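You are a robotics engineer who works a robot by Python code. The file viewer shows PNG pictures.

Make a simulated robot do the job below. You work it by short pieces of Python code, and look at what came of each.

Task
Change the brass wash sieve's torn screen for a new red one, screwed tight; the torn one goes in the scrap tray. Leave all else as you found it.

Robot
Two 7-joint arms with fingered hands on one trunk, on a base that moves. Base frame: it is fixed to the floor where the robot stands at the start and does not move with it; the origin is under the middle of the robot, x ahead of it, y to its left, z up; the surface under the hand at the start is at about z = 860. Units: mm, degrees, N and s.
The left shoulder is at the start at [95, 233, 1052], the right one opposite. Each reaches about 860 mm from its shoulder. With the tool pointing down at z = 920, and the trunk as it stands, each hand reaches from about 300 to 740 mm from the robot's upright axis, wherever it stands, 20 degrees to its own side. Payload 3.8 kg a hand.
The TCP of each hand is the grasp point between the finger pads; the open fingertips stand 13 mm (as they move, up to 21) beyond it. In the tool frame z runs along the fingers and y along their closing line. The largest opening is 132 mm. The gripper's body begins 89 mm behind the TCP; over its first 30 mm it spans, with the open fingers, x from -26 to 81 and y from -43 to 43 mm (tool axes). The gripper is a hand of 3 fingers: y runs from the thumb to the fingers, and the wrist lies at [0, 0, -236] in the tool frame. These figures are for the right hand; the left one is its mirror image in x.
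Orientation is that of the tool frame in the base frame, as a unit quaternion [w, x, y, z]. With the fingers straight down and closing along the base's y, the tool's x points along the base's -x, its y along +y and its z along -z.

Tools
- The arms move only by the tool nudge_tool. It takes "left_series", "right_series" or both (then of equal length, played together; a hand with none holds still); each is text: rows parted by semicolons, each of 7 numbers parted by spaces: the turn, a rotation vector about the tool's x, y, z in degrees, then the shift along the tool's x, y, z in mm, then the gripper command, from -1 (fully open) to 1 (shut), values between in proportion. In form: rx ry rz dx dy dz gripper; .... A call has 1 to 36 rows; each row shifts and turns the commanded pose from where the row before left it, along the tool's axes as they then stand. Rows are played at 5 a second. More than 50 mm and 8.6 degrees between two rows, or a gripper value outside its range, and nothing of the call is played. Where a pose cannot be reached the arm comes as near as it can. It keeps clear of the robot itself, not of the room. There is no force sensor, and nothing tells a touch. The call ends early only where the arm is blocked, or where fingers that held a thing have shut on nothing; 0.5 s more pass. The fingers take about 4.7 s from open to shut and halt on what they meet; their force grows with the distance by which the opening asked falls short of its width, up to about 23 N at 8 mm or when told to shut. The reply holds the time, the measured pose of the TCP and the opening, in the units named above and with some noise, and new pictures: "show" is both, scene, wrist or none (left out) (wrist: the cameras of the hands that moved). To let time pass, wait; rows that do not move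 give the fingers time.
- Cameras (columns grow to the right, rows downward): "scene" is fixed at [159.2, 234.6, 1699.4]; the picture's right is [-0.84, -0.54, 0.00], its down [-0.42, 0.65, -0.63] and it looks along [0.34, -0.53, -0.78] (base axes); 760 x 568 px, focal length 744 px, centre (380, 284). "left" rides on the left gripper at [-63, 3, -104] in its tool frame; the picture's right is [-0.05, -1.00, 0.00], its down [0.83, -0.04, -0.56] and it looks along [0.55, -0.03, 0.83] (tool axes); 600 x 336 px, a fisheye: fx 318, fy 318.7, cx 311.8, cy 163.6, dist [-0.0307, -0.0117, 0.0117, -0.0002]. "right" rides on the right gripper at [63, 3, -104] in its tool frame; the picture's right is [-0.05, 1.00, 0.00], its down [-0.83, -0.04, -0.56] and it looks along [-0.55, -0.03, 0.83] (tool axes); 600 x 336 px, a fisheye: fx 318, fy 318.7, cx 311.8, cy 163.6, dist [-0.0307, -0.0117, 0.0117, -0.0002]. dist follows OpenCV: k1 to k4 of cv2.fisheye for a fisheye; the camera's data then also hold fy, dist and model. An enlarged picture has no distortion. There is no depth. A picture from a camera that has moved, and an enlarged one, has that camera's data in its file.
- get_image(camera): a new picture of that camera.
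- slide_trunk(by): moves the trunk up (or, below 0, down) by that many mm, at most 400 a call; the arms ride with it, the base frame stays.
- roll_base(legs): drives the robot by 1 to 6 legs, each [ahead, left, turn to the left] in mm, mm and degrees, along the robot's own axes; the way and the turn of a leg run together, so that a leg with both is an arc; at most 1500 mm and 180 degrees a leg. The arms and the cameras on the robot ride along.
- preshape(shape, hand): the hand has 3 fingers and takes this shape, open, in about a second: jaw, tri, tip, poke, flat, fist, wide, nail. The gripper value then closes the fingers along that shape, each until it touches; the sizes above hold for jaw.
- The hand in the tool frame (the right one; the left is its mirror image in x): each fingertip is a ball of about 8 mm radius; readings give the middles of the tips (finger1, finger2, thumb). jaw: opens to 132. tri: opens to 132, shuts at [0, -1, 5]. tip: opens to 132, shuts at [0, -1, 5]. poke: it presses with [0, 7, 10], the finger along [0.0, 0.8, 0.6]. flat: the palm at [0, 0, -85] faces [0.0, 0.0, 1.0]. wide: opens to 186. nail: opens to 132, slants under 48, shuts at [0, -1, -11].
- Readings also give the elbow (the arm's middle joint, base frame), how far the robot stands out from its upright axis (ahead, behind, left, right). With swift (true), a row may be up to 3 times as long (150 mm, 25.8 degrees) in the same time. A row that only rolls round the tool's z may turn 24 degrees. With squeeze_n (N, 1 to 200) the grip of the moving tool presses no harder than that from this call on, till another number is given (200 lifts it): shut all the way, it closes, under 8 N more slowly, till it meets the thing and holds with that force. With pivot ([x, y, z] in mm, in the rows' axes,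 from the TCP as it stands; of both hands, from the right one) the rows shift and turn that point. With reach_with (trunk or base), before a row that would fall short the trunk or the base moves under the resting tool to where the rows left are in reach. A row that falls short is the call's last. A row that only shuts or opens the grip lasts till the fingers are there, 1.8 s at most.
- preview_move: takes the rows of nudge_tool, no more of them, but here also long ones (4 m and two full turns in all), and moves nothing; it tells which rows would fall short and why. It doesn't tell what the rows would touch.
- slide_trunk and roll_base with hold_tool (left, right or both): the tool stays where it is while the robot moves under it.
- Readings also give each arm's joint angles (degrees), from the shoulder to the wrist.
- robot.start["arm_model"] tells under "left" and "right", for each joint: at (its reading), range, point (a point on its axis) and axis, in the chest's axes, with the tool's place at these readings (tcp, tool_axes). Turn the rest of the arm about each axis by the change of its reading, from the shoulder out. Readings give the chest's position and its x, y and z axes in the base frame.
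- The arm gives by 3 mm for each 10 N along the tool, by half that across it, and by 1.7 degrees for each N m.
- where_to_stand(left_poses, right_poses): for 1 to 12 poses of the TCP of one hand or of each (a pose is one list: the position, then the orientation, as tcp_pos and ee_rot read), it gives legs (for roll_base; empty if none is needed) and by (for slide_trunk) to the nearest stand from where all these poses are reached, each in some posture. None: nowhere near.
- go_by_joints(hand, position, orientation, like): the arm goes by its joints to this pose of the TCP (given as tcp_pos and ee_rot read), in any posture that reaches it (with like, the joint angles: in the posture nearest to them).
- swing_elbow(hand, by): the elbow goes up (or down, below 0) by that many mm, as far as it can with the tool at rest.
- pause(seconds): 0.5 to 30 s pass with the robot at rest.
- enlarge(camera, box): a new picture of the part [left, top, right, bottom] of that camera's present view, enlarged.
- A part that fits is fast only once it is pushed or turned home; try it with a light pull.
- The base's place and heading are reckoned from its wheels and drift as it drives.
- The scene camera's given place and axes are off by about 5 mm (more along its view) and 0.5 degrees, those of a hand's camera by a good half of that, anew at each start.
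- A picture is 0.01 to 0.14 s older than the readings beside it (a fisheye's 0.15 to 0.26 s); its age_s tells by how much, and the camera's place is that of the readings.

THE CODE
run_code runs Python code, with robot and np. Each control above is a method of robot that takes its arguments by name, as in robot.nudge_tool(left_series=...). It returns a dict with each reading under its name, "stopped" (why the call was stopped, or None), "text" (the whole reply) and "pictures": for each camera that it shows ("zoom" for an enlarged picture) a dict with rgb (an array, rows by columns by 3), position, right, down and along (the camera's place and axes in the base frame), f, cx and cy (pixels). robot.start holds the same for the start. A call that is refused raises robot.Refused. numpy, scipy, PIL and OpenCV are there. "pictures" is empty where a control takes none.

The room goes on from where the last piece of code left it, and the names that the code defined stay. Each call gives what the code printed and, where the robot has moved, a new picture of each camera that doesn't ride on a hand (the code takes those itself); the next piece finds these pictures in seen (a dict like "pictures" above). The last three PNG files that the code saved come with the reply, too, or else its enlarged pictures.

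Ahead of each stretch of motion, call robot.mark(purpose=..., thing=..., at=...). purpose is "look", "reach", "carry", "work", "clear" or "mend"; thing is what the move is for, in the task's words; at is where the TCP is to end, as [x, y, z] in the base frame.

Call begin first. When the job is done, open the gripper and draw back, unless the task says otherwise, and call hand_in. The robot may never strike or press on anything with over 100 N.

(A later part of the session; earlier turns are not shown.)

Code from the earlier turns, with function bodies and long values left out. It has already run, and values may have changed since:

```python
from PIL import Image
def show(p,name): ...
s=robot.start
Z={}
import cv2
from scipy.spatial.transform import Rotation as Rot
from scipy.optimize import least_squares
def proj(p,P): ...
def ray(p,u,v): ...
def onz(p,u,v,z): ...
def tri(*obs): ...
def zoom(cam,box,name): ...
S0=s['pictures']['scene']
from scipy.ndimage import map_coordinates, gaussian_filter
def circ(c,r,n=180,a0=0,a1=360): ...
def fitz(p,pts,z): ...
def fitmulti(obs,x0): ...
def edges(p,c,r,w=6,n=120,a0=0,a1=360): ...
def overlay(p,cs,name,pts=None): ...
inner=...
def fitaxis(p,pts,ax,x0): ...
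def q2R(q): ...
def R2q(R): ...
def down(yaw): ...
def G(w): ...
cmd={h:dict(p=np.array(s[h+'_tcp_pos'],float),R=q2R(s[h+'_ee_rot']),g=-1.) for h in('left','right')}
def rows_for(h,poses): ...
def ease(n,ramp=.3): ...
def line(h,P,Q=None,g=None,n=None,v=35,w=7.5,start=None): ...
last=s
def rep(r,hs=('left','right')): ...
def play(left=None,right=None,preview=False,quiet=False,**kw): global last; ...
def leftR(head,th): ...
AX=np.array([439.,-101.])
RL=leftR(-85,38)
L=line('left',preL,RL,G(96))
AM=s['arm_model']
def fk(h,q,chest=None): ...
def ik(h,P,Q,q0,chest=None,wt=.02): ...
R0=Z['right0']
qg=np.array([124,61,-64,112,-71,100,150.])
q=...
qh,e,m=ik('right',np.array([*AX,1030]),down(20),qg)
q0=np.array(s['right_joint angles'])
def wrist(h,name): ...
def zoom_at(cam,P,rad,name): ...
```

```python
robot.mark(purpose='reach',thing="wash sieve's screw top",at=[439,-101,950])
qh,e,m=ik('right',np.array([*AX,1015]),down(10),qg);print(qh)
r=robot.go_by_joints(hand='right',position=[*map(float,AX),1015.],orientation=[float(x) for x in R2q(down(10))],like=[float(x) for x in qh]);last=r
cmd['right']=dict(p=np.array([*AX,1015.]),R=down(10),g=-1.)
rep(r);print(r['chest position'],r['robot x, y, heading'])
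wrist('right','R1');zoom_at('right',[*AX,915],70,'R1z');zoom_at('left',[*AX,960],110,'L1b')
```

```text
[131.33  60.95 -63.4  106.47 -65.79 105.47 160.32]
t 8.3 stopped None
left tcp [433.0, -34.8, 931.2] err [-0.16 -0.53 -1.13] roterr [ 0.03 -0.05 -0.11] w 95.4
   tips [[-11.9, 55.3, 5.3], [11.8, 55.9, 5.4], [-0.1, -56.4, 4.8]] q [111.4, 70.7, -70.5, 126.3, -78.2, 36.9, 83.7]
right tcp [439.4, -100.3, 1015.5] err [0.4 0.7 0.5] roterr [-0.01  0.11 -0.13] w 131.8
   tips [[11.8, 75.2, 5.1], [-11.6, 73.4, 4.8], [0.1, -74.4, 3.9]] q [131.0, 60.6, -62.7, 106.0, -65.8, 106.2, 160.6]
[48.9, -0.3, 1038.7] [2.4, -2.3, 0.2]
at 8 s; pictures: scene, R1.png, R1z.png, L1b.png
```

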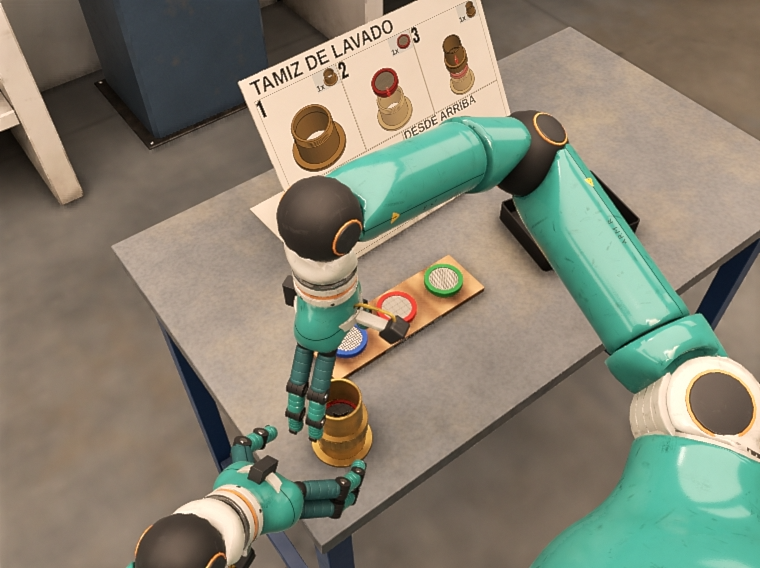

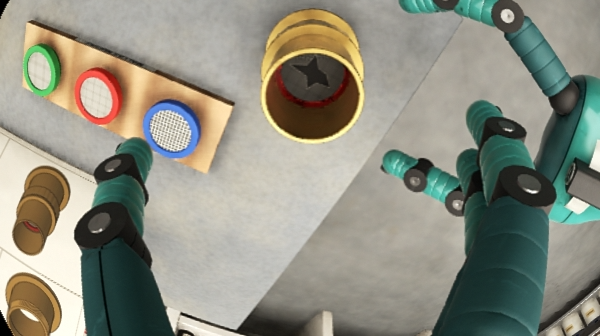

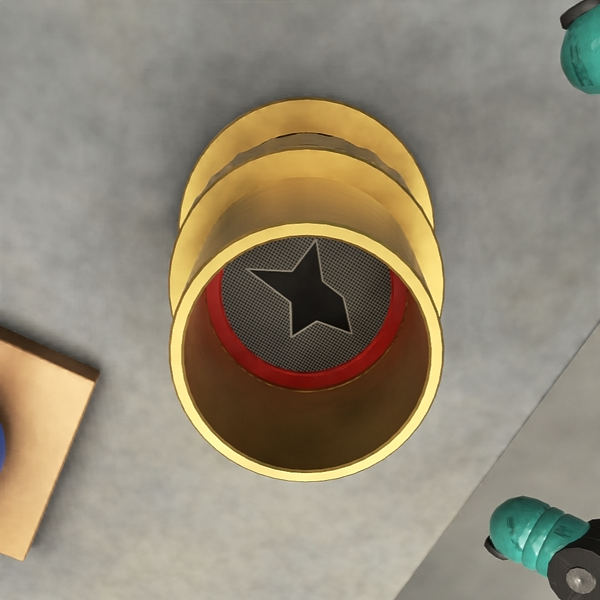

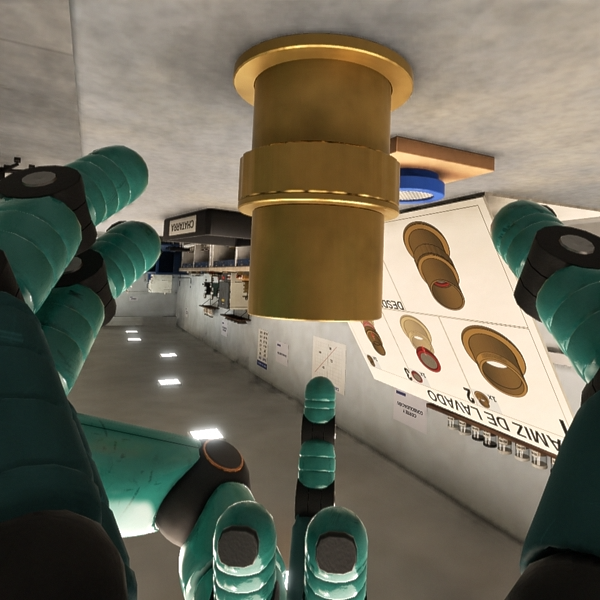

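```python
def tag(p,cam,r):
    p['cam']=cam;p['rd']=r;return p
for k in('sieve','screens','red','tray','rf'): tag(Z[k],'scene',s)
for k in('Ls','Lblue','lth','lfi'): tag(Z[k],'left',s)
for k in('Rs','Rb','Rred'): tag(Z[k],'right',s)
r1=last
for k,c in(('L1z','left'),('L1b','left'),('R1z','right')): tag(Z[k],c,r1)
def tipsW(r,h): return np.array(r[h+'_tcp_pos'])+q2R(r[h+'_ee_rot']).apply(np.array(r[h+'_fingertips']))
def sil(p,C,rad,n=72):
    d=C-p['position'];d=d/np.linalg.norm(d);a=np.cross(d,p['down']);a/=np.linalg.norm(a);b=np.cross(d,a)
    t=np.linspace(0,2*np.pi,n,endpoint=False);N=np.cos(t)[:,None]*a+np.sin(t)[:,None]*b
    return N
TV=[];tiles=[]
for cam in('left','right','scene'):
    for h in('left','right'):
        for i,C in enumerate(tipsW(r1,h)):
            try: z=zoom_at(cam,C,20 if cam!='scene' else 30,'tmp')
            except Exception as e: print(cam,h,i,e);continue
            tag(z,cam,r1);N=sil(z,C,8);im=z['rgb'].copy()
            for u,v in proj(z,C+8*N): cv2.circle(im,(int(u),int(v)),2,(255,0,255),-1)
            TV.append((z,h,i));tiles.append(cv2.resize(im,(300,300),interpolation=cv2.INTER_AREA))
while len(tiles)%6: tiles.append(tiles[0]*0)
Image.fromarray(np.vstack([np.hstack(tiles[i:i+6]) for i in range(0,len(tiles),6)])).save('tiles.png')
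import os;os.remove('tmp.png')
```

```text
at 8 s; pictures: tiles.png
```

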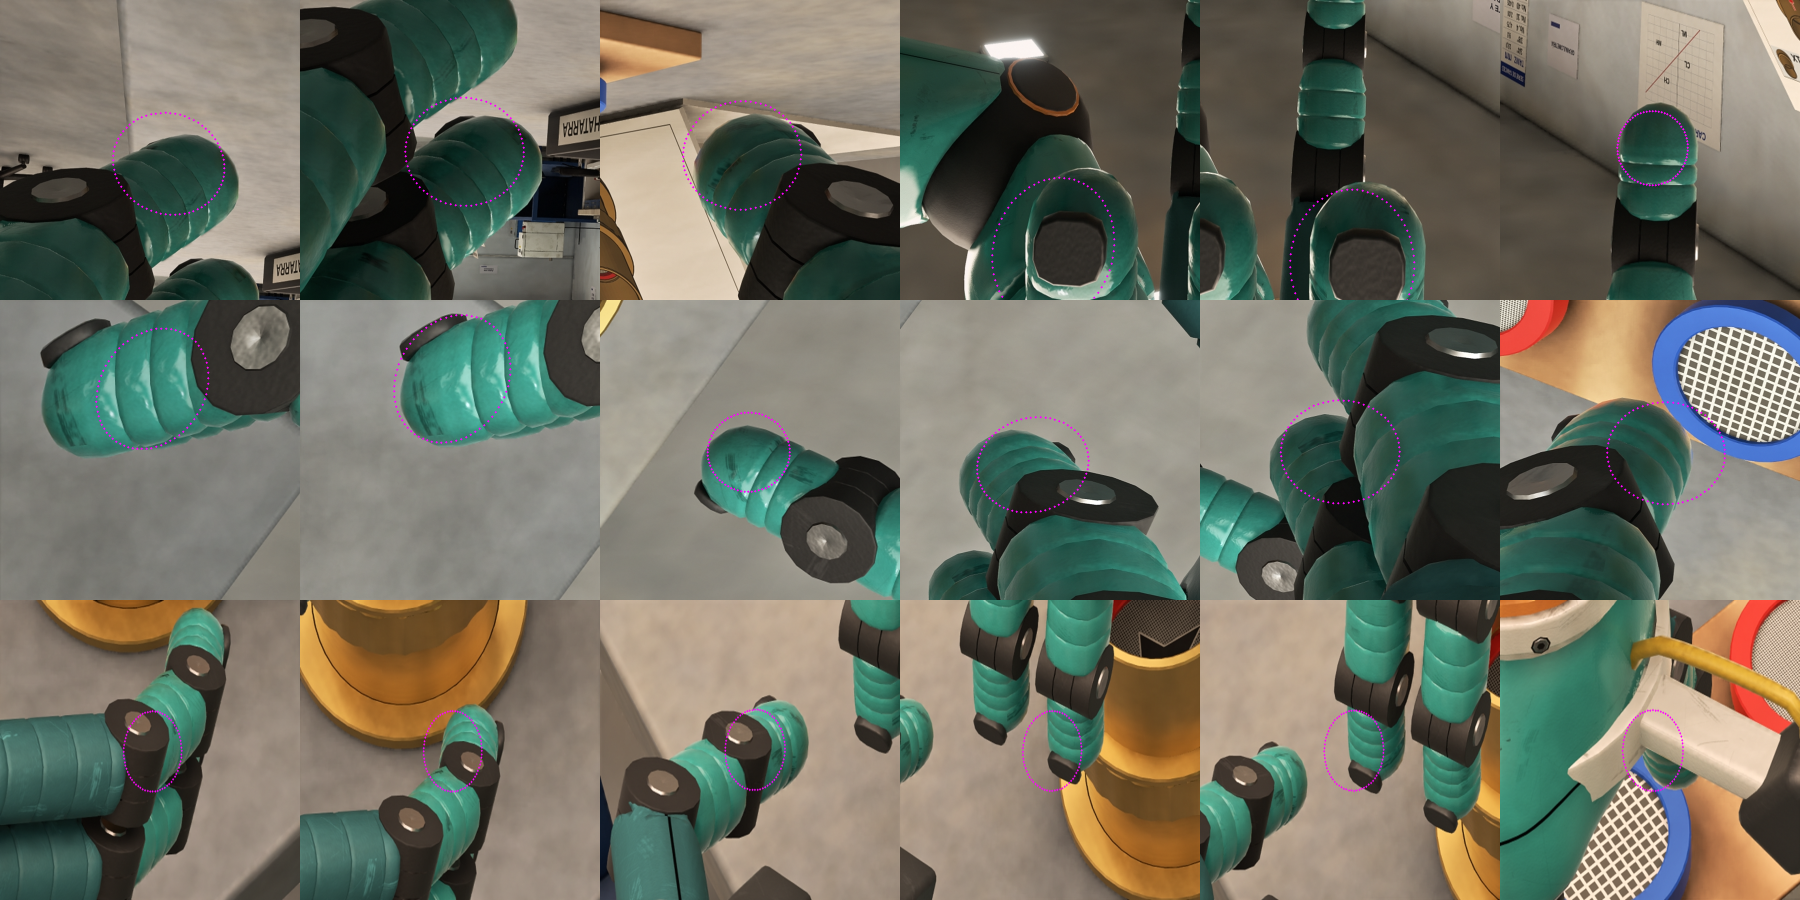

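```python
tp={0:[(190,135),(215,140),(232,158),(238,182),(233,205)],1:[(200,119),(225,133),(240,160),(240,185)],2:[(160,115),(125,121),(103,143),(95,170)],
4:[(168,182),(135,197),(205,200),(116,235),(224,240)],5:[(158,103),(130,115),(120,140),(185,115),(196,140)],
7:[(101,85),(108,115),(125,138),(148,145)],8:[(145,126),(118,134),(104,155),(103,178)],9:[(115,130),(85,137),(65,160),(60,185)],10:[(125,114),(95,123),(75,147),(70,170)],11:[(130,98),(160,104),(183,128),(191,155)]}
TIPOBS=[(TV[k][0],TV[k][1],TV[k][2],np.array(v)*2.) for k,v in tp.items()]
c,rr,e=fitz(Z['R1z'],[(183,350),(308,236),(430,350),(308,471)],960);inner['R1z']=edges(Z['R1z'],c,rr,4)
CO=[(Z[k],'inner',inner[k][::8]) for k in inner]
for k,d in dict(sieve=dict(top=[(221,178),(345,69),(469,178),(345,284)],ctop=[(210,272),(354,396),(498,268),(260,367),(450,363)],foot=[(244,395),(365,488),(485,380)],ftop=[(209,385),(365,521),(521,378)]),
 Rs=dict(top=[(207,455),(365,331),(467,410),(310,529)],ctop=[(140,340),(200,235),(300,204),(422,295),(160,392)],foot=[(115,228),(170,138),(250,116),(325,160)],ftop=[(83,225),(150,115),(250,86),(365,170),(110,292)]),
 Ls=dict(top=[(198,452),(350,315),(423,365),(255,501)],ctop=[(111,380),(150,302),(255,253),(320,285),(140,441)],cbot=[(83,360),(130,278),(210,241)],foot=[(61,330),(100,258),(160,235)],ftop=[(38,330),(80,248),(165,210),(222,232),(65,390)]),
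 R1z=dict(top=[(171,350),(308,222),(443,350),(308,482)],ctop=[(169,280),(308,144),(444,280)],foot=[(308,133)],ftop=[(181,215),(308,99),(433,215)]),
 L1z=dict(top=[(308,534),(220,527),(400,532)],ctop=[(315,330),(220,332),(410,340)],cbot=[(315,232),(225,238),(410,245)],foot=[(320,93),(245,103),(400,107)],ftop=[(320,70),(230,84),(420,90),(172,128),(473,133)],fbot=[(320,50),(230,63),(420,70)])).items():
    CO+=[(Z[k],n,np.array(v,float)) for n,v in d.items()]
CYL=[(Z['L1z'],'top',np.array([(196,515),(201,360),(420,520),(423,370.)])),(Z['L1z'],'foot',np.array([(205,150),(202,235),(436,160),(434,240.)]))]
names=['inner','top','ctop','cbot','foot','ftop','fbot']
g0=np.array([[960,24.6],[960,27.3],[918,33],[899,33],[864.5,29],[864.5,37.5],[860,37.5]])
def rays(p,pts):
    d=np.c_[(pts[:,0]-p['cx'])/p['f'],(pts[:,1]-p['cy'])/p.get('fy',p['f']),np.ones(len(pts))]@np.array([p['right'],p['down'],p['along']]);return d/np.linalg.norm(d,axis=1)[:,None]
def corr(p,cal=None,nz=None):
    cal=CAL if cal is None else cal
    c=cal[p['cam']];R=Rot.identity() if p['cam']=='scene' else q2R(p['rd'][p['cam']+'_ee_rot'])
    dR=Rot.from_rotvec(R.apply(c[3:])+(0 if nz is None else nz[3:]),degrees=True);o=dict(p)
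    o['position']=p['position']+R.apply(c[:3])+(0 if nz is None else nz[:3])
    for k in('right','down','along'): o[k]=dR.apply(np.array(p[k]))
    return o
def BA():
    keys=sorted({(o[0]['cam'],o[0]['rd']['time']) for o in CO+CYL+TIPOBS if o[0]['cam']!='scene'}|{(o[1],o[0]['rd']['time']) for o in TIPOBS})
    def un(x): return dict(left=x[0:6],right=x[6:12],scene=x[12:18]),x[18:20],dict(zip(names,x[20:34].reshape(7,2))),x[34],dict(zip(keys,x[35:].reshape(-1,6)))
    def f(x):
        cal,ax,g,tr,nz=un(x);out=[]
        for c,sg in(('left',1.7),('right',1.7),('scene',4)): out+=[cal[c][:3]/sg,cal[c][3:]/(sg*.1)]
        for v in nz.values(): out+=[v[:3]/.4,v[3:]/.08]
        def C(p): return corr(p,cal,nz.get((p['cam'],p['rd']['time'])))
        for p,n,pts in CO:
            p=C(p);d=rays(p,pts);P=p['position']+d*((g[n][0]-p['position'][2])/d[:,2])[:,None];u=P[:,:2]-ax;rr=np.linalg.norm(u,axis=1);u/=rr[:,None]
            k=np.abs(d[:,2])/np.hypot(d[:,2],(d[:,:2]*u).sum(1));out.append((rr-g[n][1])*k/.3)
        for p,n,pts in CYL:
            p=C(p);d=rays(p,pts)[:,:2];d/=np.linalg.norm(d,axis=1)[:,None];v=ax-p['position'][:2];out.append((np.abs(d[:,0]*v[1]-d[:,1]*v[0])-g[n][1])/.3)
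        for p,h,i,pts in TIPOBS:
            T=tipsW(p['rd'],h)[i]+nz[(h,p['rd']['time'])][:3];p=C(p);out.append((np.linalg.norm(np.cross(rays(p,pts),T-p['position']),axis=1)-tr)/.7)
        out.append([(tr-8)/.5]);return np.concatenate(out)
    r=least_squares(f,np.r_[np.zeros(18),AX,g0.ravel(),8,np.zeros(6*len(keys))],loss='soft_l1')
    cal,ax,g,tr,nz=un(r.x);sd=np.sqrt(np.diag(np.linalg.inv(r.jac.T@r.jac)))
    print(cal,'\n',ax,sd[18:22],g,tr,np.std(r.fun));return cal,ax,g
CAL,AX1,GEO=BA()
```

```text
{'left': array([-2.62,  2.84,  0.44,  0.33,  0.21,  0.03]), 'right': array([-1.58,  2.7 ,  4.25,  0.23, -0.06, -0.66]), 'scene': array([-1.79,  2.61,  0.4 ,  0.21, -0.46,  0.01])} 
 [439.26 -98.54] [0.35 0.44 0.64 0.08] {'inner': array([960.12,  24.71]), 'top': array([960.09,  27.26]), 'ctop': array([918.11,  33.08]), 'cbot': array([897.37,  32.75]), 'foot': array([865.44,  29.05]), 'ftop': array([865.21,  37.6 ]), 'fbot': array([860.  ,  36.16])} 8.062728628863745 0.8484690804971985
at 8 s; pictures: none, as the robot has not moved
```

```python
AX=AX1.copy()
RL=leftR(-85,35);hz=np.array([np.cos(np.radians(-85)),np.sin(np.radians(-85)),0])
PL=np.array([*AX,880.0])-4*hz-RL.apply([0,0,5])+RL.apply([0,1.5,0]);print(PL)
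robot.mark(purpose='reach',thing="wash sieve's base",at=[float(x) for x in PL])
L=line('left',PL,RL,G(96),n=9);Rr=line('right',[*AX,980],down(10),G(80),n=9)
r2=play(L,Rr)
print(tipsW(r2,'left'))
tag(zoom_at('left',[*AX,900],70,'L2z'),'left',r2);tag(zoom_at('right',[*AX,915],75,'R2z'),'right',r2);
```

```text
[437.06 -90.61 882.87]
t 10.3 stopped None
left tcp [436.9, -91.4, 882.2] err [-0.16 -0.79 -0.67] roterr [ 0.24 -0.09  0.08] w 95.4
   tips [[-11.9, 55.3, 5.3], [11.8, 55.9, 5.4], [-0.1, -56.4, 4.8]] q [108.5, 59.4, -76.0, 122.3, -96.0, 30.3, 94.8]
right tcp [440.4, -98.7, 980.0] err [ 1.14 -0.16  0.  ] roterr [ 0.1   0.12 -0.13] w 78.7
   tips [[11.3, 47.9, 5.6], [-12.1, 48.2, 4.8], [-0.1, -49.3, 3.5]] q [136.0, 63.3, -75.8, 109.8, -65.0, 95.5, 158.5]
[[ 381.62  -93.76  869.32]
 [ 382.2  -107.52  888.62]
 [ 493.43  -90.26  879.46]]
at 10 s; pictures: scene, L2z.png, R2z.png
```

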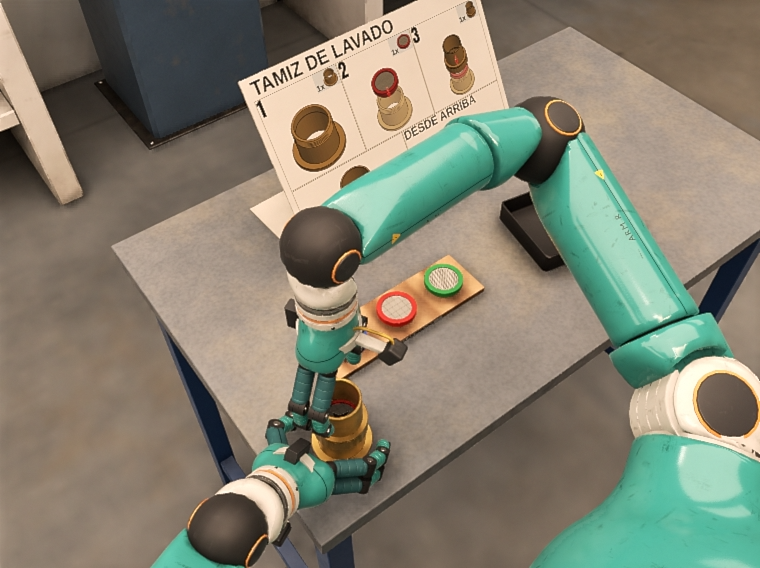

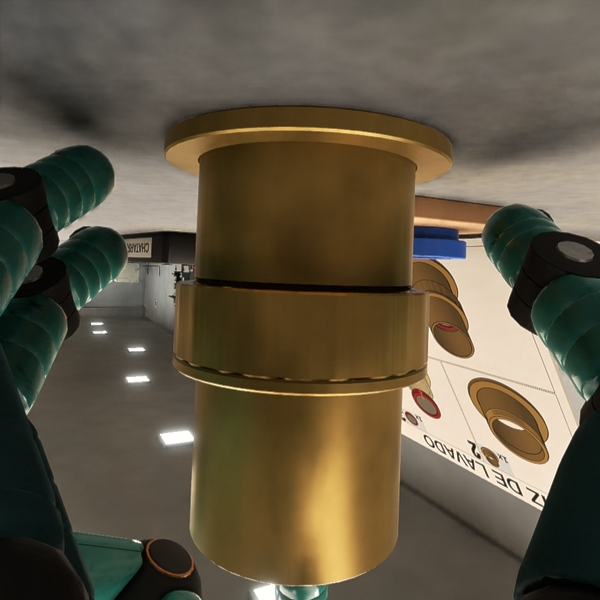

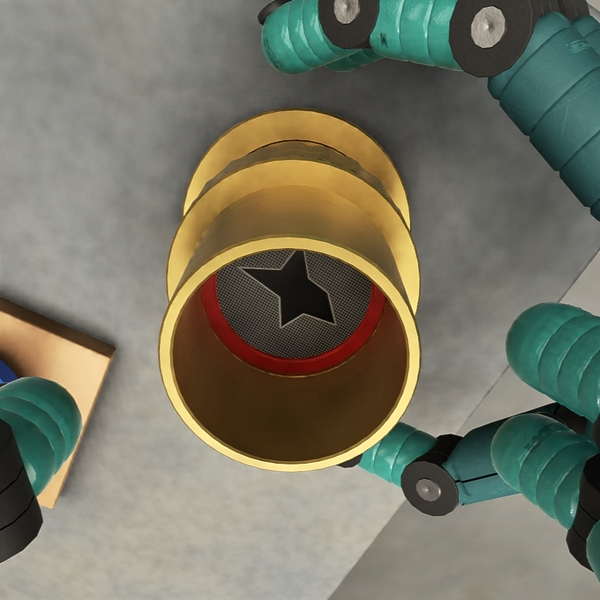

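```python
c,rr,e=fitz(Z['R2z'],[(171,355),(290,249),(408,355),(290,463)],960);inner['R2z']=edges(Z['R2z'],c,rr,4)
print(fitz(corr(Z['R2z']),inner['R2z'],960.1))
CO+=[(Z['R2z'],'inner',inner['R2z'][::8])]
for k,d in dict(R2z=dict(top=[(159,355),(290,236),(420,355),(290,472)],ctop=[(166,275),(295,155),(421,280)],foot=[(298,140)],ftop=[(185,205),(298,110),(410,215)]),
  L2z=dict(top=[(295,585),(220,568),(370,571)],ctop=[(300,394),(210,385),(390,391)],cbot=[(303,290),(210,286),(400,292)],foot=[(308,142),(230,146),(385,151)],ftop=[(308,129),(210,134),(410,140),(165,151),(453,163)],fbot=[(308,106),(210,112),(410,118)])).items():
    CO+=[(Z[k],n,np.array(v,float)) for n,v in d.items()]
CYL+=[(Z['L2z'],'top',np.array([(195,400),(190,520),(402,400),(399,525.)])),(Z['L2z'],'foot',np.array([(199,165),(196,270),(416,175),(413,275.)]))]
CAL,AX1,GEO=BA()
def grip(h,g,n=1,**kw):
    return play(**{h:[(cmd[h]['p'],cmd[h]['R'],g)]*n},**kw)
if np.linalg.norm(AX1-AX)<1.5 and abs(GEO['ftop'][0]-865.2)<1.2:
    r3=grip('left',1)
    T=tipsW(r3,'left');print(T,np.hypot(*(T[:,:2]-AX1).T))
    tag(zoom_at('left',[*AX,890],60,'L3z'),'left',r3);tag(zoom_at('right',[*AX,915],75,'R3z'),'right',r3);
```

```text
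(array([438.99, -98.62, 960.1 ]), np.float64(24.72375633844921), np.float64(0.07490235391956607))
{'left': array([-2.45,  2.35, -0.03,  0.23,  0.14,  0.08]), 'right': array([-1.49,  2.66,  4.12,  0.28,  0.  , -0.63]), 'scene': array([-2.13,  2.51,  1.54,  0.24, -0.44, -0.01])} 
 [439.01 -98.95] [0.32 0.39 0.53 0.08] {'inner': array([959.71,  24.75]), 'top': array([959.56,  27.26]), 'ctop': array([917.51,  33.18]), 'cbot': array([898.21,  33.54]), 'foot': array([864.73,  29.09]), 'ftop': array([864.4 ,  37.66]), 'fbot': array([859.22,  36.19])} 8.042246594297154 1.0374798768690683
t 13.0 stopped None
left tcp [437.0, -91.3, 882.5] err [-0.06 -0.69 -0.37] roterr [ 0.31 -0.01  0.04] w 52.8
   tips [[-12.5, 37.0, 5.0], [12.3, 32.5, 4.8], [0.6, -35.0, 4.2]] q [108.5, 59.4, -75.9, 122.2, -95.4, 30.4, 94.5]
right tcp [440.5, -98.9, 980.1] err [ 1.24 -0.36  0.1 ] roterr [ 0.1   0.12 -0.13] w 78.7
   tips [[11.3, 47.9, 5.6], [-12.1, 48.2, 4.8], [-0.1, -49.3, 3.5]] q [136.0, 63.3, -75.8, 109.8, -65.0, 95.5, 158.5]
[[ 399.88  -91.42  869.38]
 [ 405.59 -105.14  889.74]
 [ 472.2   -91.99  880.59]] [39.86 33.99 33.91]
at 13 s; pictures: scene, L3z.png, R3z.png
```

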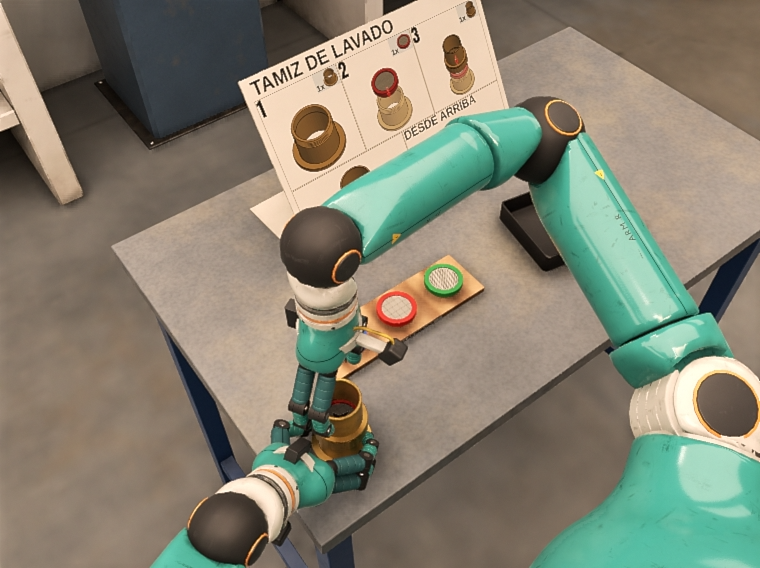

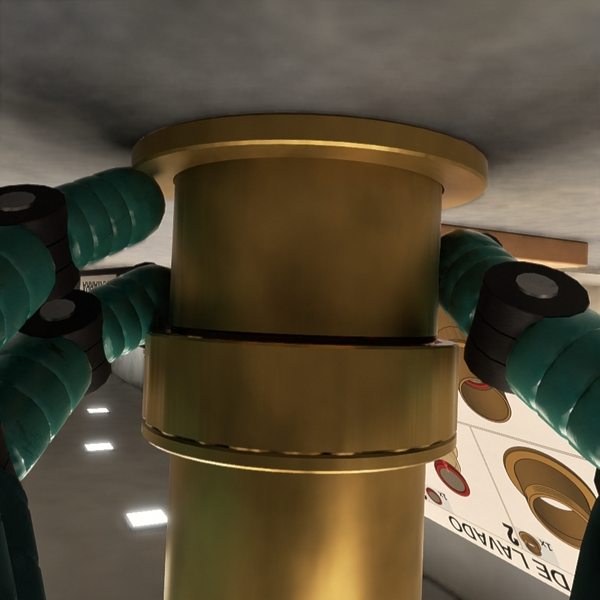

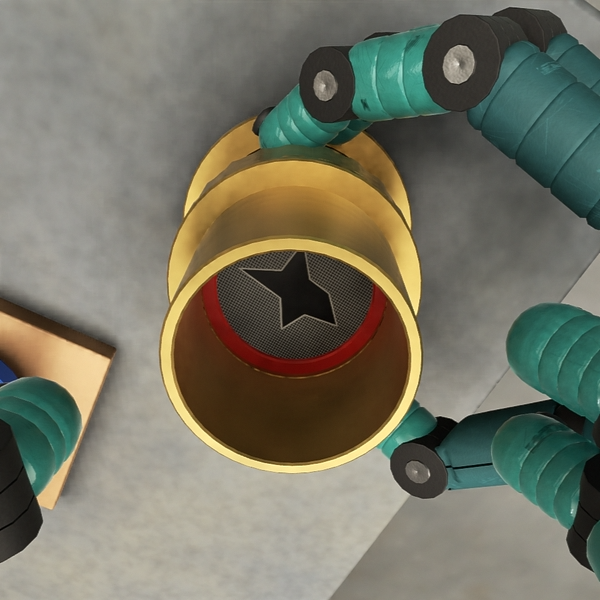

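```python
def top_in(p,c0,rad=24.73,ws=(14,5)):
    p=corr(p);c=np.array(c0,float)
    for w in ws:
        pts=edges(p,c,rad,w)
        def f(x):
            d=rays(p,pts);P=p['position']+d*((x[2]-p['position'][2])/d[:,2])[:,None];return np.hypot(P[:,0]-x[0],P[:,1]-x[1])-rad
        r=least_squares(f,c,loss='cauchy',f_scale=.2);c=r.x
    return c,float(np.median(np.abs(r.fun)))
c,e=top_in(Z['R3z'],[*AX1,959.7],ws=(5,3));print(c,e)
AX=c[:2].copy()
cmd['right']['p']=cmd['right']['p']+[1.0,-.1,.1];cmd['right']['R']=Rot.from_rotvec([.07,.11,-.13],degrees=True)*cmd['right']['R']
robot.mark(purpose='reach',thing="wash sieve's screw top",at=[float(AX[0]),float(AX[1]),953.])
play(right=line('right',[*AX,953],down(4),n=4))
r4=grip('right',1)
tag(zoom_at('left',[*AX,915],70,'L4z'),'left',r4);tag(zoom_at('right',[*AX,930],75,'R4z'),'right',r4);
print(top_in(Z['R4z'],[*AX,959.7],ws=(6,3)))
zoom('scene',[240,350,410,520],'S4');
```

```text
[438.97 -98.67 960.57] 0.014370900513730689
t 14.3 stopped None
left tcp [437.0, -91.3, 882.5] err [-0.06 -0.69 -0.37] roterr [0.3  0.21 0.11] w 52.7
   tips [[-12.5, 37.0, 5.0], [12.3, 32.5, 4.8], [0.6, -35.0, 4.2]] q [108.5, 59.4, -75.9, 122.1, -95.4, 30.4, 94.5]
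right tcp [438.6, -98.9, 953.4] err [-0.37 -0.23  0.4 ] roterr [-0.11 -0.12  0.24] w 78.7
   tips [[11.3, 47.9, 5.6], [-12.1, 48.2, 4.8], [-0.1, -49.3, 3.5]] q [134.0, 63.5, -77.5, 112.7, -67.7, 92.3, 165.2]
t 16.2 stopped None
left tcp [437.0, -91.3, 882.5] err [-0.06 -0.69 -0.37] roterr [0.3  0.21 0.11] w 52.7
   tips [[-12.5, 37.0, 5.0], [12.3, 32.5, 4.8], [0.6, -35.0, 4.2]] q [108.5, 59.4, -75.9, 122.2, -95.4, 30.4, 94.5]
right tcp [439.1, -99.1, 953.4] err [ 0.13 -0.43  0.4 ] roterr [-0.11 -0.12  0.24] w 47.4
   tips [[11.6, 30.6, 4.6], [-12.5, 30.8, 5.7], [0.5, -33.2, 3.8]] q [133.9, 63.6, -77.5, 112.7, -67.6, 92.4, 165.1]
(array([438.66, -99.47, 960.81]), 0.03530314307362303)
at 16 s; pictures: scene, L4z.png, R4z.png, S4.png
```

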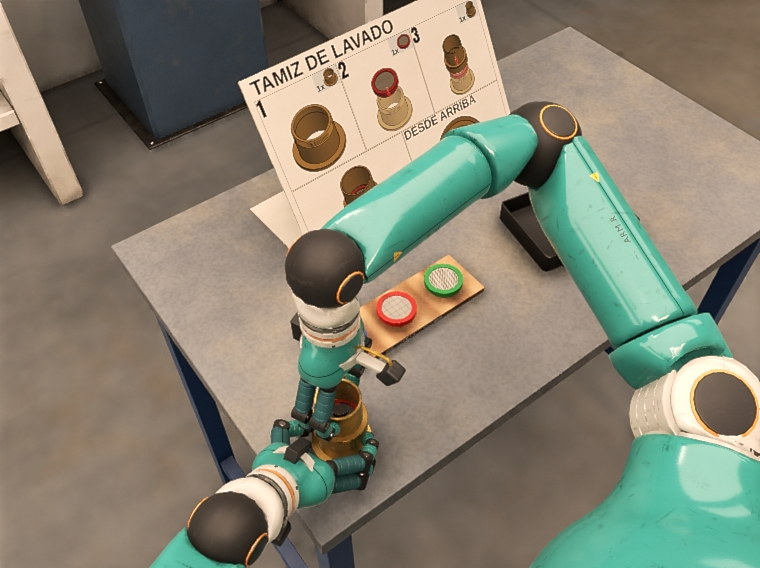

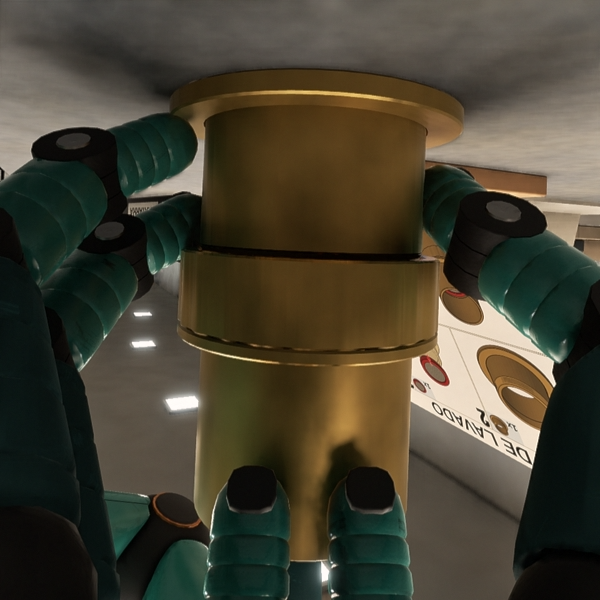

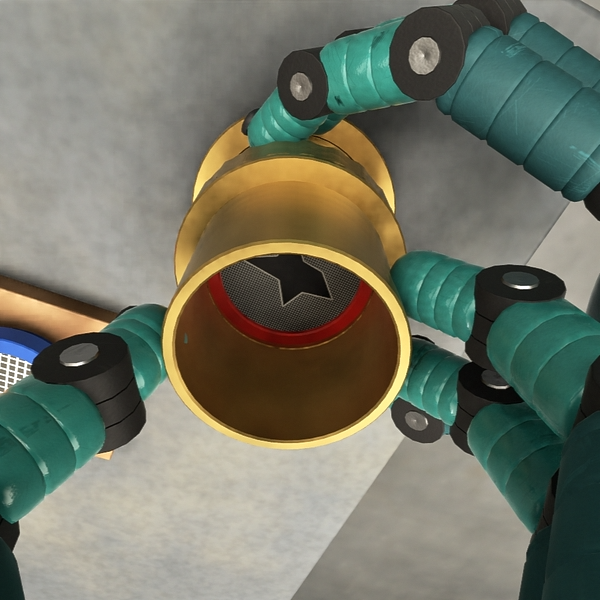

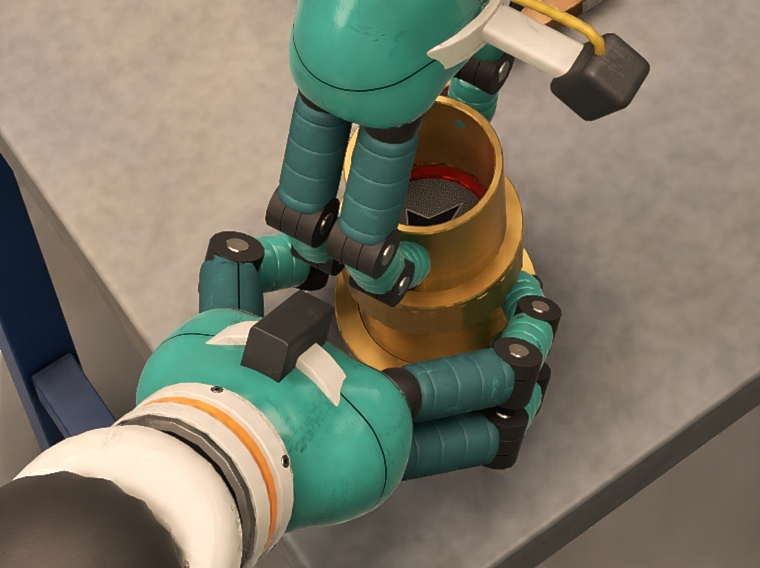

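```python
p=corr(tag(Z['S4'],'scene',r4));Rl=q2R(r4['left_ee_rot']);Pl=np.array(r4['left_tcp_pos'])
for u,v in[(307,291),(333,306),(281,350),(252,332)]:
    d=Rl.inv().apply(ray(p,u,v));o=Rl.inv().apply(p['position']-Pl);y=-6 if u in(307,252) else 6
    X=o+d*(y-o[1])/d[1];W=Pl+Rl.apply(X);print(X,np.hypot(*(W[:2]-AX)),W[2])
for X in([50,0,-115],[50,0,-140],[60,0,-115]): print(X,proj(p,Pl+Rl.apply(X)),np.hypot(*((Pl+Rl.apply(X))[:2]-AX)),(Pl+Rl.apply(X))[2])
yaw=4.
def turn(dyaw,dz,rate=18,g=None,n=None,dxy=(0,0),**kw):
    global yaw
    g=cmd['right']['g'] if g is None else g
    n=n or int(np.ceil(abs(dyaw)/rate))+2;p=cmd['right']['p']
    ts=ease(n,min(.5,2/n))
    poses=[(p+np.array([*dxy,dz])*t,down(yaw+dyaw*t),g) for t in ts]
    r=play(right=poses,**kw)
    if not kw.get('preview'): yaw+=dyaw
    return r
def star(p):
    p=corr(p);return p
def rectify(p,c,z,half=40,n=400):
    p=corr(p);xs=np.linspace(-half,half,n);X,Y=np.meshgrid(xs,xs)
    q=proj(p,np.c_[c[0]-Y.ravel(),c[1]-X.ravel(),np.full(n*n,z)]).astype(np.float32)
    return cv2.remap(p['rgb'],q[:,0].reshape(n,n),q[:,1].reshape(n,n),cv2.INTER_LINEAR)
LBOX=[150,20,470,336]
def both(r,n):
    a=tag(zoom('left',LBOX,'L'+n),'left',r);b=tag(zoom_at('right',[*AX,930],75,'R'+n),'right',r);return a,b
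both(r4,'4')
robot.mark(purpose='work',thing="wash sieve's screw top (unscrew)",at=[float(AX[0]),float(AX[1]),955.])
r5=turn(75,0.5,rate=8)
both(r5,'5')
Image.fromarray(np.hstack([rectify(Z['R4'],AX,912),rectify(Z['R5'],AX,912)])).save('rect.png')
```

```text
[ 40.92  -6.   -99.99] 65.64212694167301 973.6783815397897
[  43.51    6.   -105.23] 68.59031747312554 978.8543795121243
[  42.95    6.   -138.99] 96.34988342527845 997.9190046766432
[  42.2    -6.   -136.19] 94.37732227395803 995.650349780553
[50, 0, -115] [[306.97 292.56]] 72.45358767178415 989.7805373851867
[50, 0, -140] [[267.94 323.67]] 92.85057255720483 1004.2333631969539
[60, 0, -115] [[314.2  265.58]] 66.67262792969554 997.9400451153982
t 18.9 stopped None
left tcp [437.1, -91.2, 882.4] err [ 0.04 -0.59 -0.47] roterr [0.12 0.16 0.04] w 52.6
   tips [[-12.5, 37.0, 5.0], [12.3, 32.5, 4.8], [0.6, -35.0, 4.2]] q [108.5, 59.5, -75.9, 122.2, -95.7, 30.4, 94.9]
right tcp [439.3, -97.5, 952.8] err [ 0.33  1.17 -0.7 ] roterr [-0.09 -0.07 -0.03] w 47.1
   tips [[11.6, 30.6, 4.6], [-12.3, 30.6, 5.3], [0.5, -33.2, 3.8]] q [128.0, 62.2, -69.5, 112.6, -70.1, 97.1, 92.3]
at 19 s; pictures: scene, L5.png, R5.png, rect.png
```

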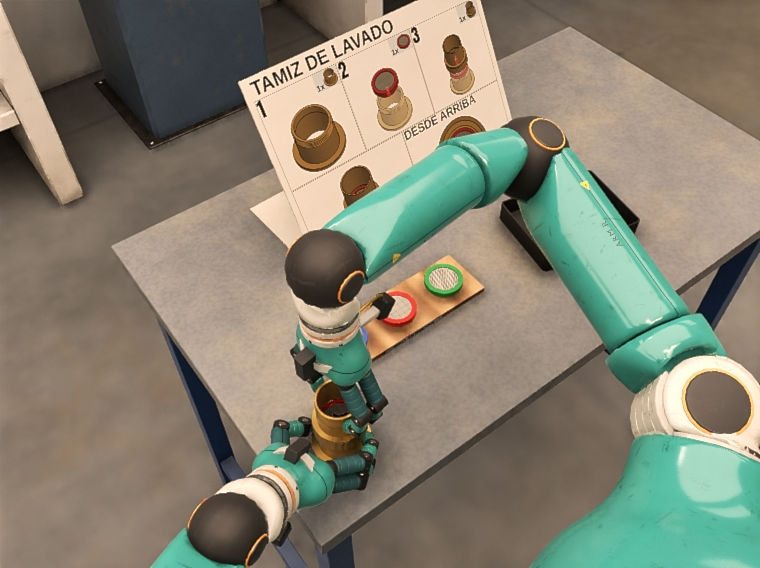

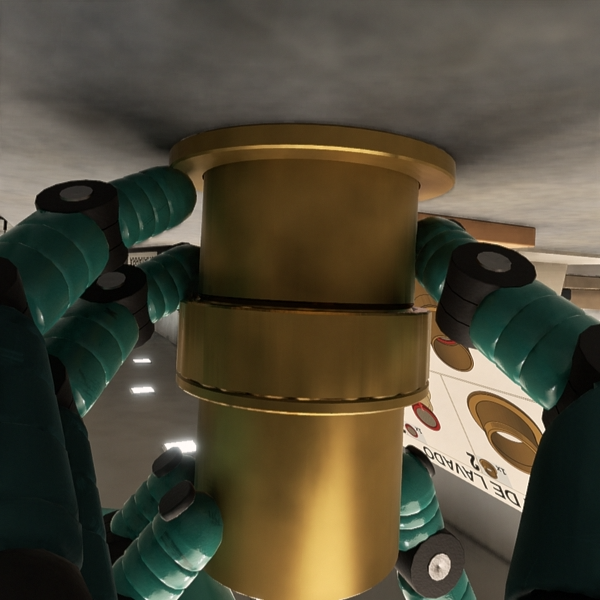

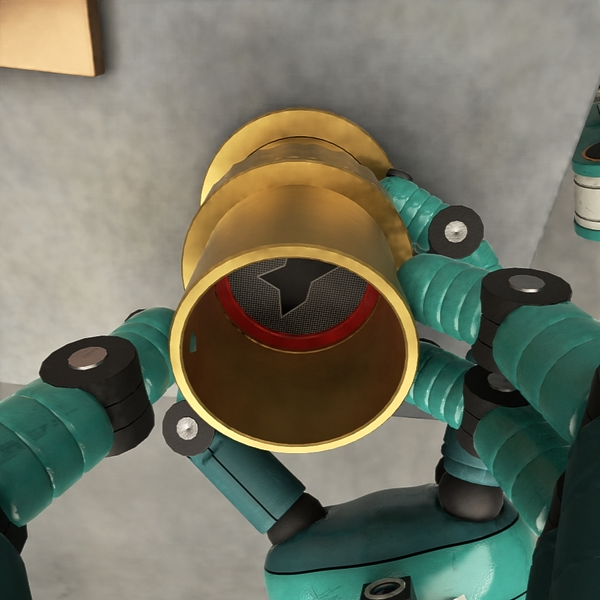

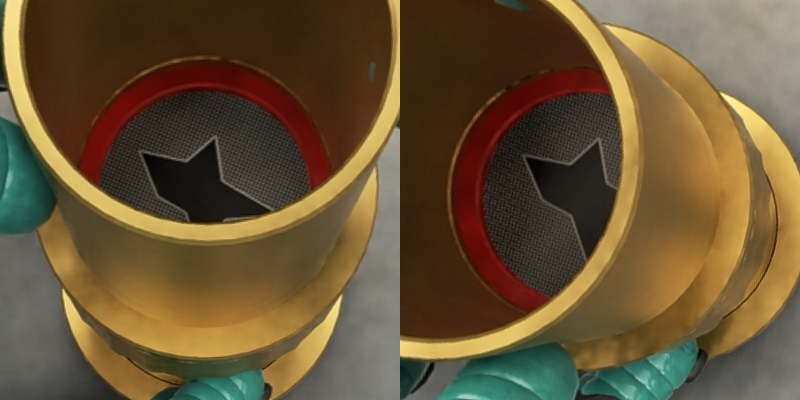

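```python
def unroll(p,ax,rad,z0,z1,sc=12,amax=50):
    p=corr(p);v=p['position'][:2]-ax;a0=np.arctan2(v[1],v[0])
    a=a0+np.radians(np.linspace(-amax,amax,500));zz=np.arange(z1,z0,-1/sc);A,ZZ=np.meshgrid(a,zz)
    q=proj(p,np.c_[ax[0]+rad*np.cos(A.ravel()),ax[1]+rad*np.sin(A.ravel()),ZZ.ravel()]).astype(np.float32)
    return cv2.remap(p['rgb'],q[:,0].reshape(A.shape),q[:,1].reshape(A.shape),cv2.INTER_CUBIC),zz
def zedges(p,rad,z0,z1,k=4):
    im,zz=unroll(p,AX,rad,z0,z1,amax=15);pr=im.astype(float).mean((1,2));g=np.gradient(gaussian_filter(pr,1.5))
    from scipy.signal import find_peaks
    i,_=find_peaks(np.abs(g));i=sorted(sorted(i,key=lambda j:-abs(g[j]))[:k]);return [(round(float(zz[j]),2),round(float(g[j]),1)) for j in i]
def aslike(p,ref): o=dict(ref);o['rgb']=p['rgb'];return o
def collar(n):
    p=aslike(Z[n],Z['L4']);print(n,'collar',zedges(p,33,912,930,4),'low',zedges(p,33,894,910,2),'flange',zedges(p,37.5,857,868,3))
collar('L4');collar('L5')
Image.fromarray(np.hstack([unroll(aslike(Z[n],Z['L4']),AX,33,885,930)[0] for n in('L4','L5')])).save('un.png')
print(top_in(Z['R5'],[*AX,960.7],ws=(8,3)))
```

```text
L4 collar [(918.0, 7.8), (917.5, -9.0), (915.5, -5.9), (914.92, 6.3)] low [(897.0, -9.7), (895.5, 7.9)] flange [(865.58, 21.2), (864.83, -25.3), (860.5, 6.4)]
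L5 collar [(918.5, 22.4), (918.0, -24.9), (916.0, -5.9), (915.5, 9.4)] low [(897.58, -8.1), (895.67, 6.6)] flange [(865.67, 18.3), (865.0, -23.6), (860.58, 4.9)]
(array([438.64, -97.41, 961.71]), 0.030467094178469267)
at 19 s; pictures: un.png
```

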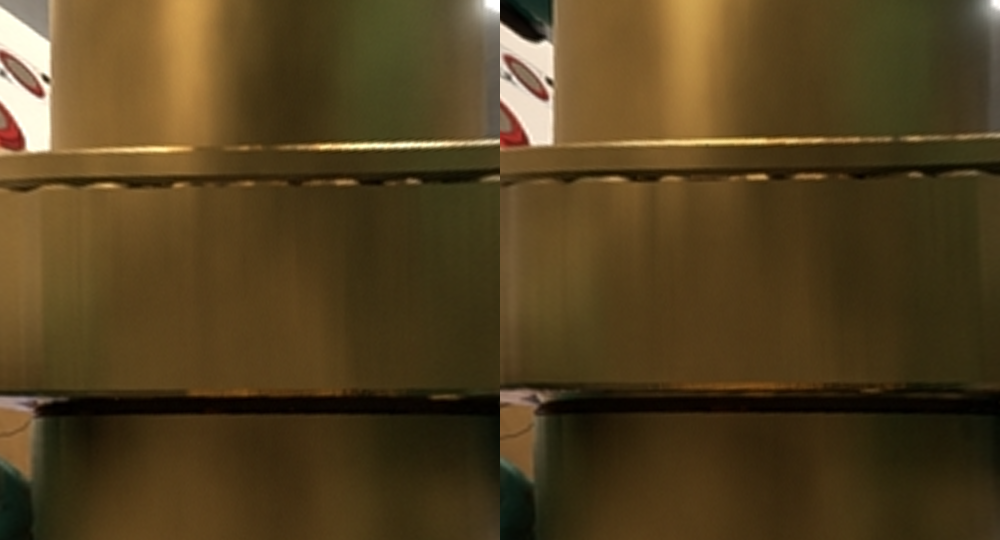

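```python
r6=turn(250,2.8,rate=18)
both(r6,'6');collar('L6')
print(top_in(Z['R6'],[*AX,962.7],ws=(10,3)))
Image.fromarray(np.hstack([rectify(Z['R4'],AX,915),rectify(Z['R6'],AX,915)])).save('rect.png')
```

```text
t 22.5 stopped None
left tcp [437.0, -91.1, 882.4] err [-0.06 -0.49 -0.47] roterr [0.19 0.31 0.14] w 52.6
   tips [[-12.5, 37.0, 5.0], [12.3, 32.5, 4.8], [0.6, -35.0, 4.2]] q [109.1, 59.6, -76.7, 122.2, -95.4, 29.7, 94.9]
right tcp [437.5, -98.4, 954.9] err [-1.47  0.27 -1.4 ] roterr [ 0.08 -0.14  0.15] w 46.9
   tips [[11.6, 30.6, 4.6], [-12.3, 30.6, 5.3], [0.5, -33.2, 3.8]] q [121.3, 59.8, -60.1, 112.3, -72.9, 103.2, -156.0]
L6 collar [(919.83, 16.7), (919.42, -19.4), (917.42, -5.9), (916.25, 3.2)] low [(898.83, -7.7), (895.58, 6.6)] flange [(865.67, 18.9), (865.0, -23.0), (860.67, 5.8)]
(array([ 437.84, -100.28,  963.76]), 0.02605592131288148)
at 23 s; pictures: scene, L6.png, R6.png, rect.png
```

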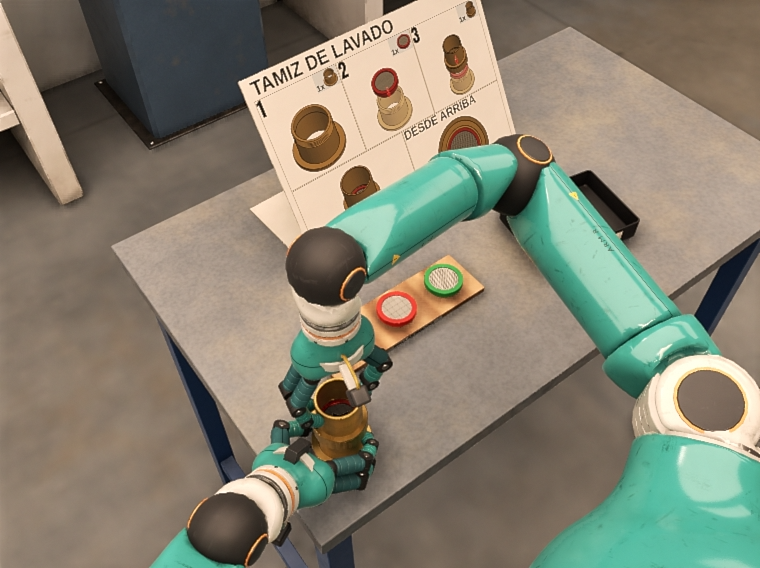

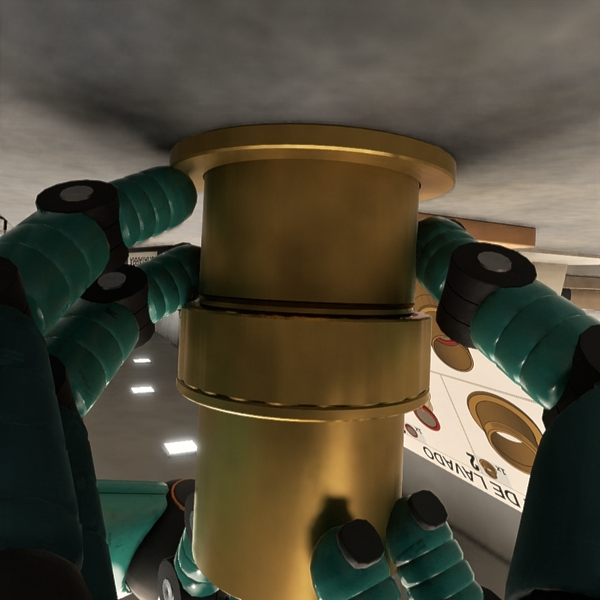

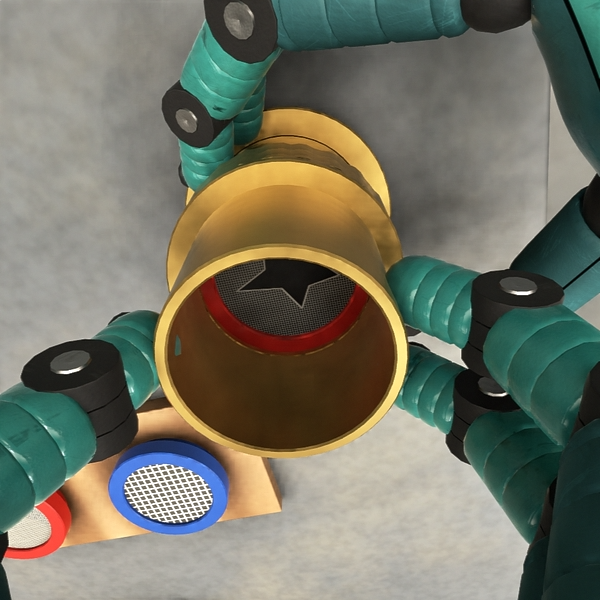

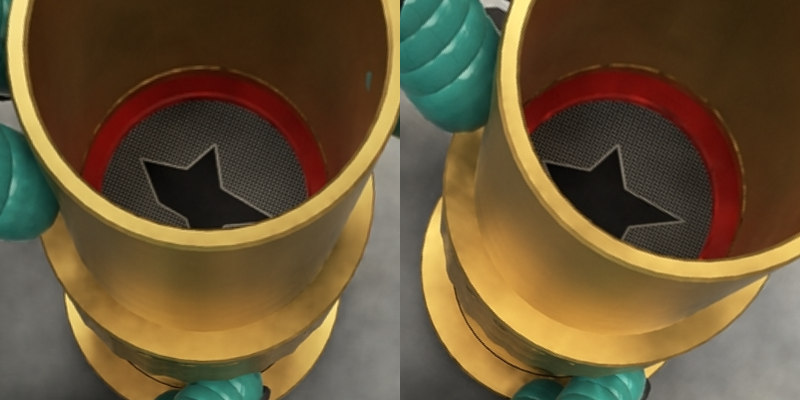

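```python
def in_tool(p,u,v,h,axis,val):
    r=p['rd'];p=corr(p);R=q2R(r[h+'_ee_rot']);d=R.inv().apply(ray(p,u,v));o=R.inv().apply(p['position']-np.array(r[h+'_tcp_pos']))
    return o+d*(val-o[axis])/d[axis]
print(in_tool(Z['R6'],515,287,'right',0,21),in_tool(Z['R6'],70,361,'right',0,9))
print('left finger joints',in_tool(Z['R3z'],323,85,'left',0,21),in_tool(Z['R3z'],457,62,'left',0,22),in_tool(Z['R3z'],418,472,'left',0,9))
print('left finger joints open 95',in_tool(Z['R2z'],346,8,'left',0,21),in_tool(Z['R2z'],487,26,'left',0,22),in_tool(Z['R2z'],428,490,'left',0,9))
zoom('scene',[240,350,410,520],'S6');wrist('right','R6f');
```

```text
[ 21.    40.17 -20.16] [  9.   -40.09 -20.16]
left finger joints [ 21.    46.17 -11.85] [ 22.    53.03 -45.44] [  9.   -58.17 -46.82]
left finger joints open 95 [ 21.    61.39 -17.22] [ 22.    59.35 -50.93] [  9.   -63.45 -51.33]
at 23 s; pictures: S6.png, R6f.png
```

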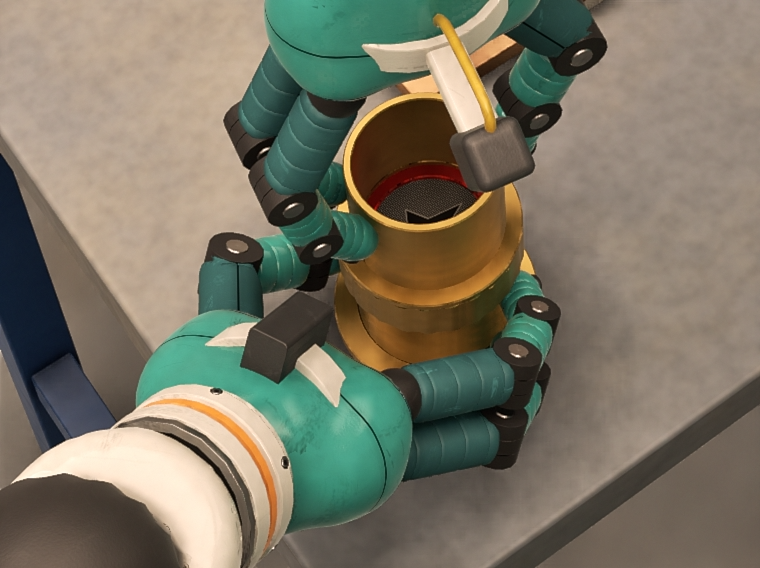

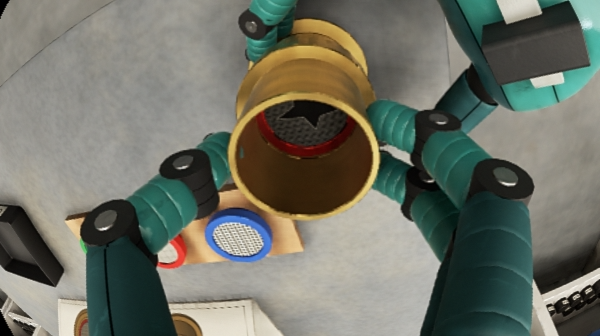

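```python
a=corr(tag(Z['S6'],'scene',r6));b=corr(tag(Z['R6f'],'right',r6));rs=[]
for o1,o2 in[((307,291),(491,83)),((333,306),(482,29))]:
    X,e=tri((a,*o1),(b,*o2));rs.append(np.hypot(*(X[:2]-AX)));print(X,e,rs[-1])
if min(rs)>64:
    grip('right',G(62),quiet=True)
    r=turn(-325,-1.5,rate=23)
    r7=grip('right',1)
    both(r7,'7');collar('L7')
```

```text
[437.6  -32.5  975.24] [0.1, 0.1] 66.18850581387703
[422.47 -30.56 979.45] [3.03, 3.03] 70.08209451765026
t 27.5 stopped None
left tcp [437.0, -91.1, 882.4] err [-0.06 -0.49 -0.47] roterr [0.19 0.31 0.14] w 52.6
   tips [[-12.5, 37.0, 5.0], [12.3, 32.5, 4.8], [0.6, -35.0, 4.2]] q [109.1, 59.6, -76.7, 122.2, -95.4, 29.7, 94.8]
right tcp [436.7, -99.1, 956.2] err [-2.27 -0.43  1.4 ] roterr [-0.11 -0.    0.13] w 61.5
   tips [[11.9, 38.3, 4.5], [-11.4, 39.4, 5.0], [0.1, -40.4, 4.2]] q [149.4, 64.0, -97.2, 112.6, -60.8, 81.9, 160.0]
t 28.8 stopped None
left tcp [437.0, -91.1, 882.4] err [-0.06 -0.49 -0.47] roterr [0.19 0.31 0.14] w 52.6
   tips [[-12.5, 37.0, 5.0], [12.3, 32.5, 4.8], [0.6, -35.0, 4.2]] q [109.1, 59.6, -76.7, 122.2, -95.3, 29.7, 94.8]
right tcp [436.7, -99.5, 955.7] err [-2.27 -0.83  0.9 ] roterr [-0.23 -0.01  0.36] w 47.2
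   tips [[12.8, 31.0, 4.6], [-12.7, 31.8, 4.6], [0.1, -31.8, 4.6]] q [149.3, 64.0, -97.2, 112.6, -60.8, 81.9, 159.9]
L7 collar [(919.83, 6.0), (919.33, -7.0), (917.33, -5.0), (916.25, 3.0)] low [(898.83, -8.3), (895.58, 6.4)] flange [(865.67, 18.3), (865.0, -21.9), (860.58, 5.5)]
at 29 s; pictures: scene, L7.png, R7.png
```

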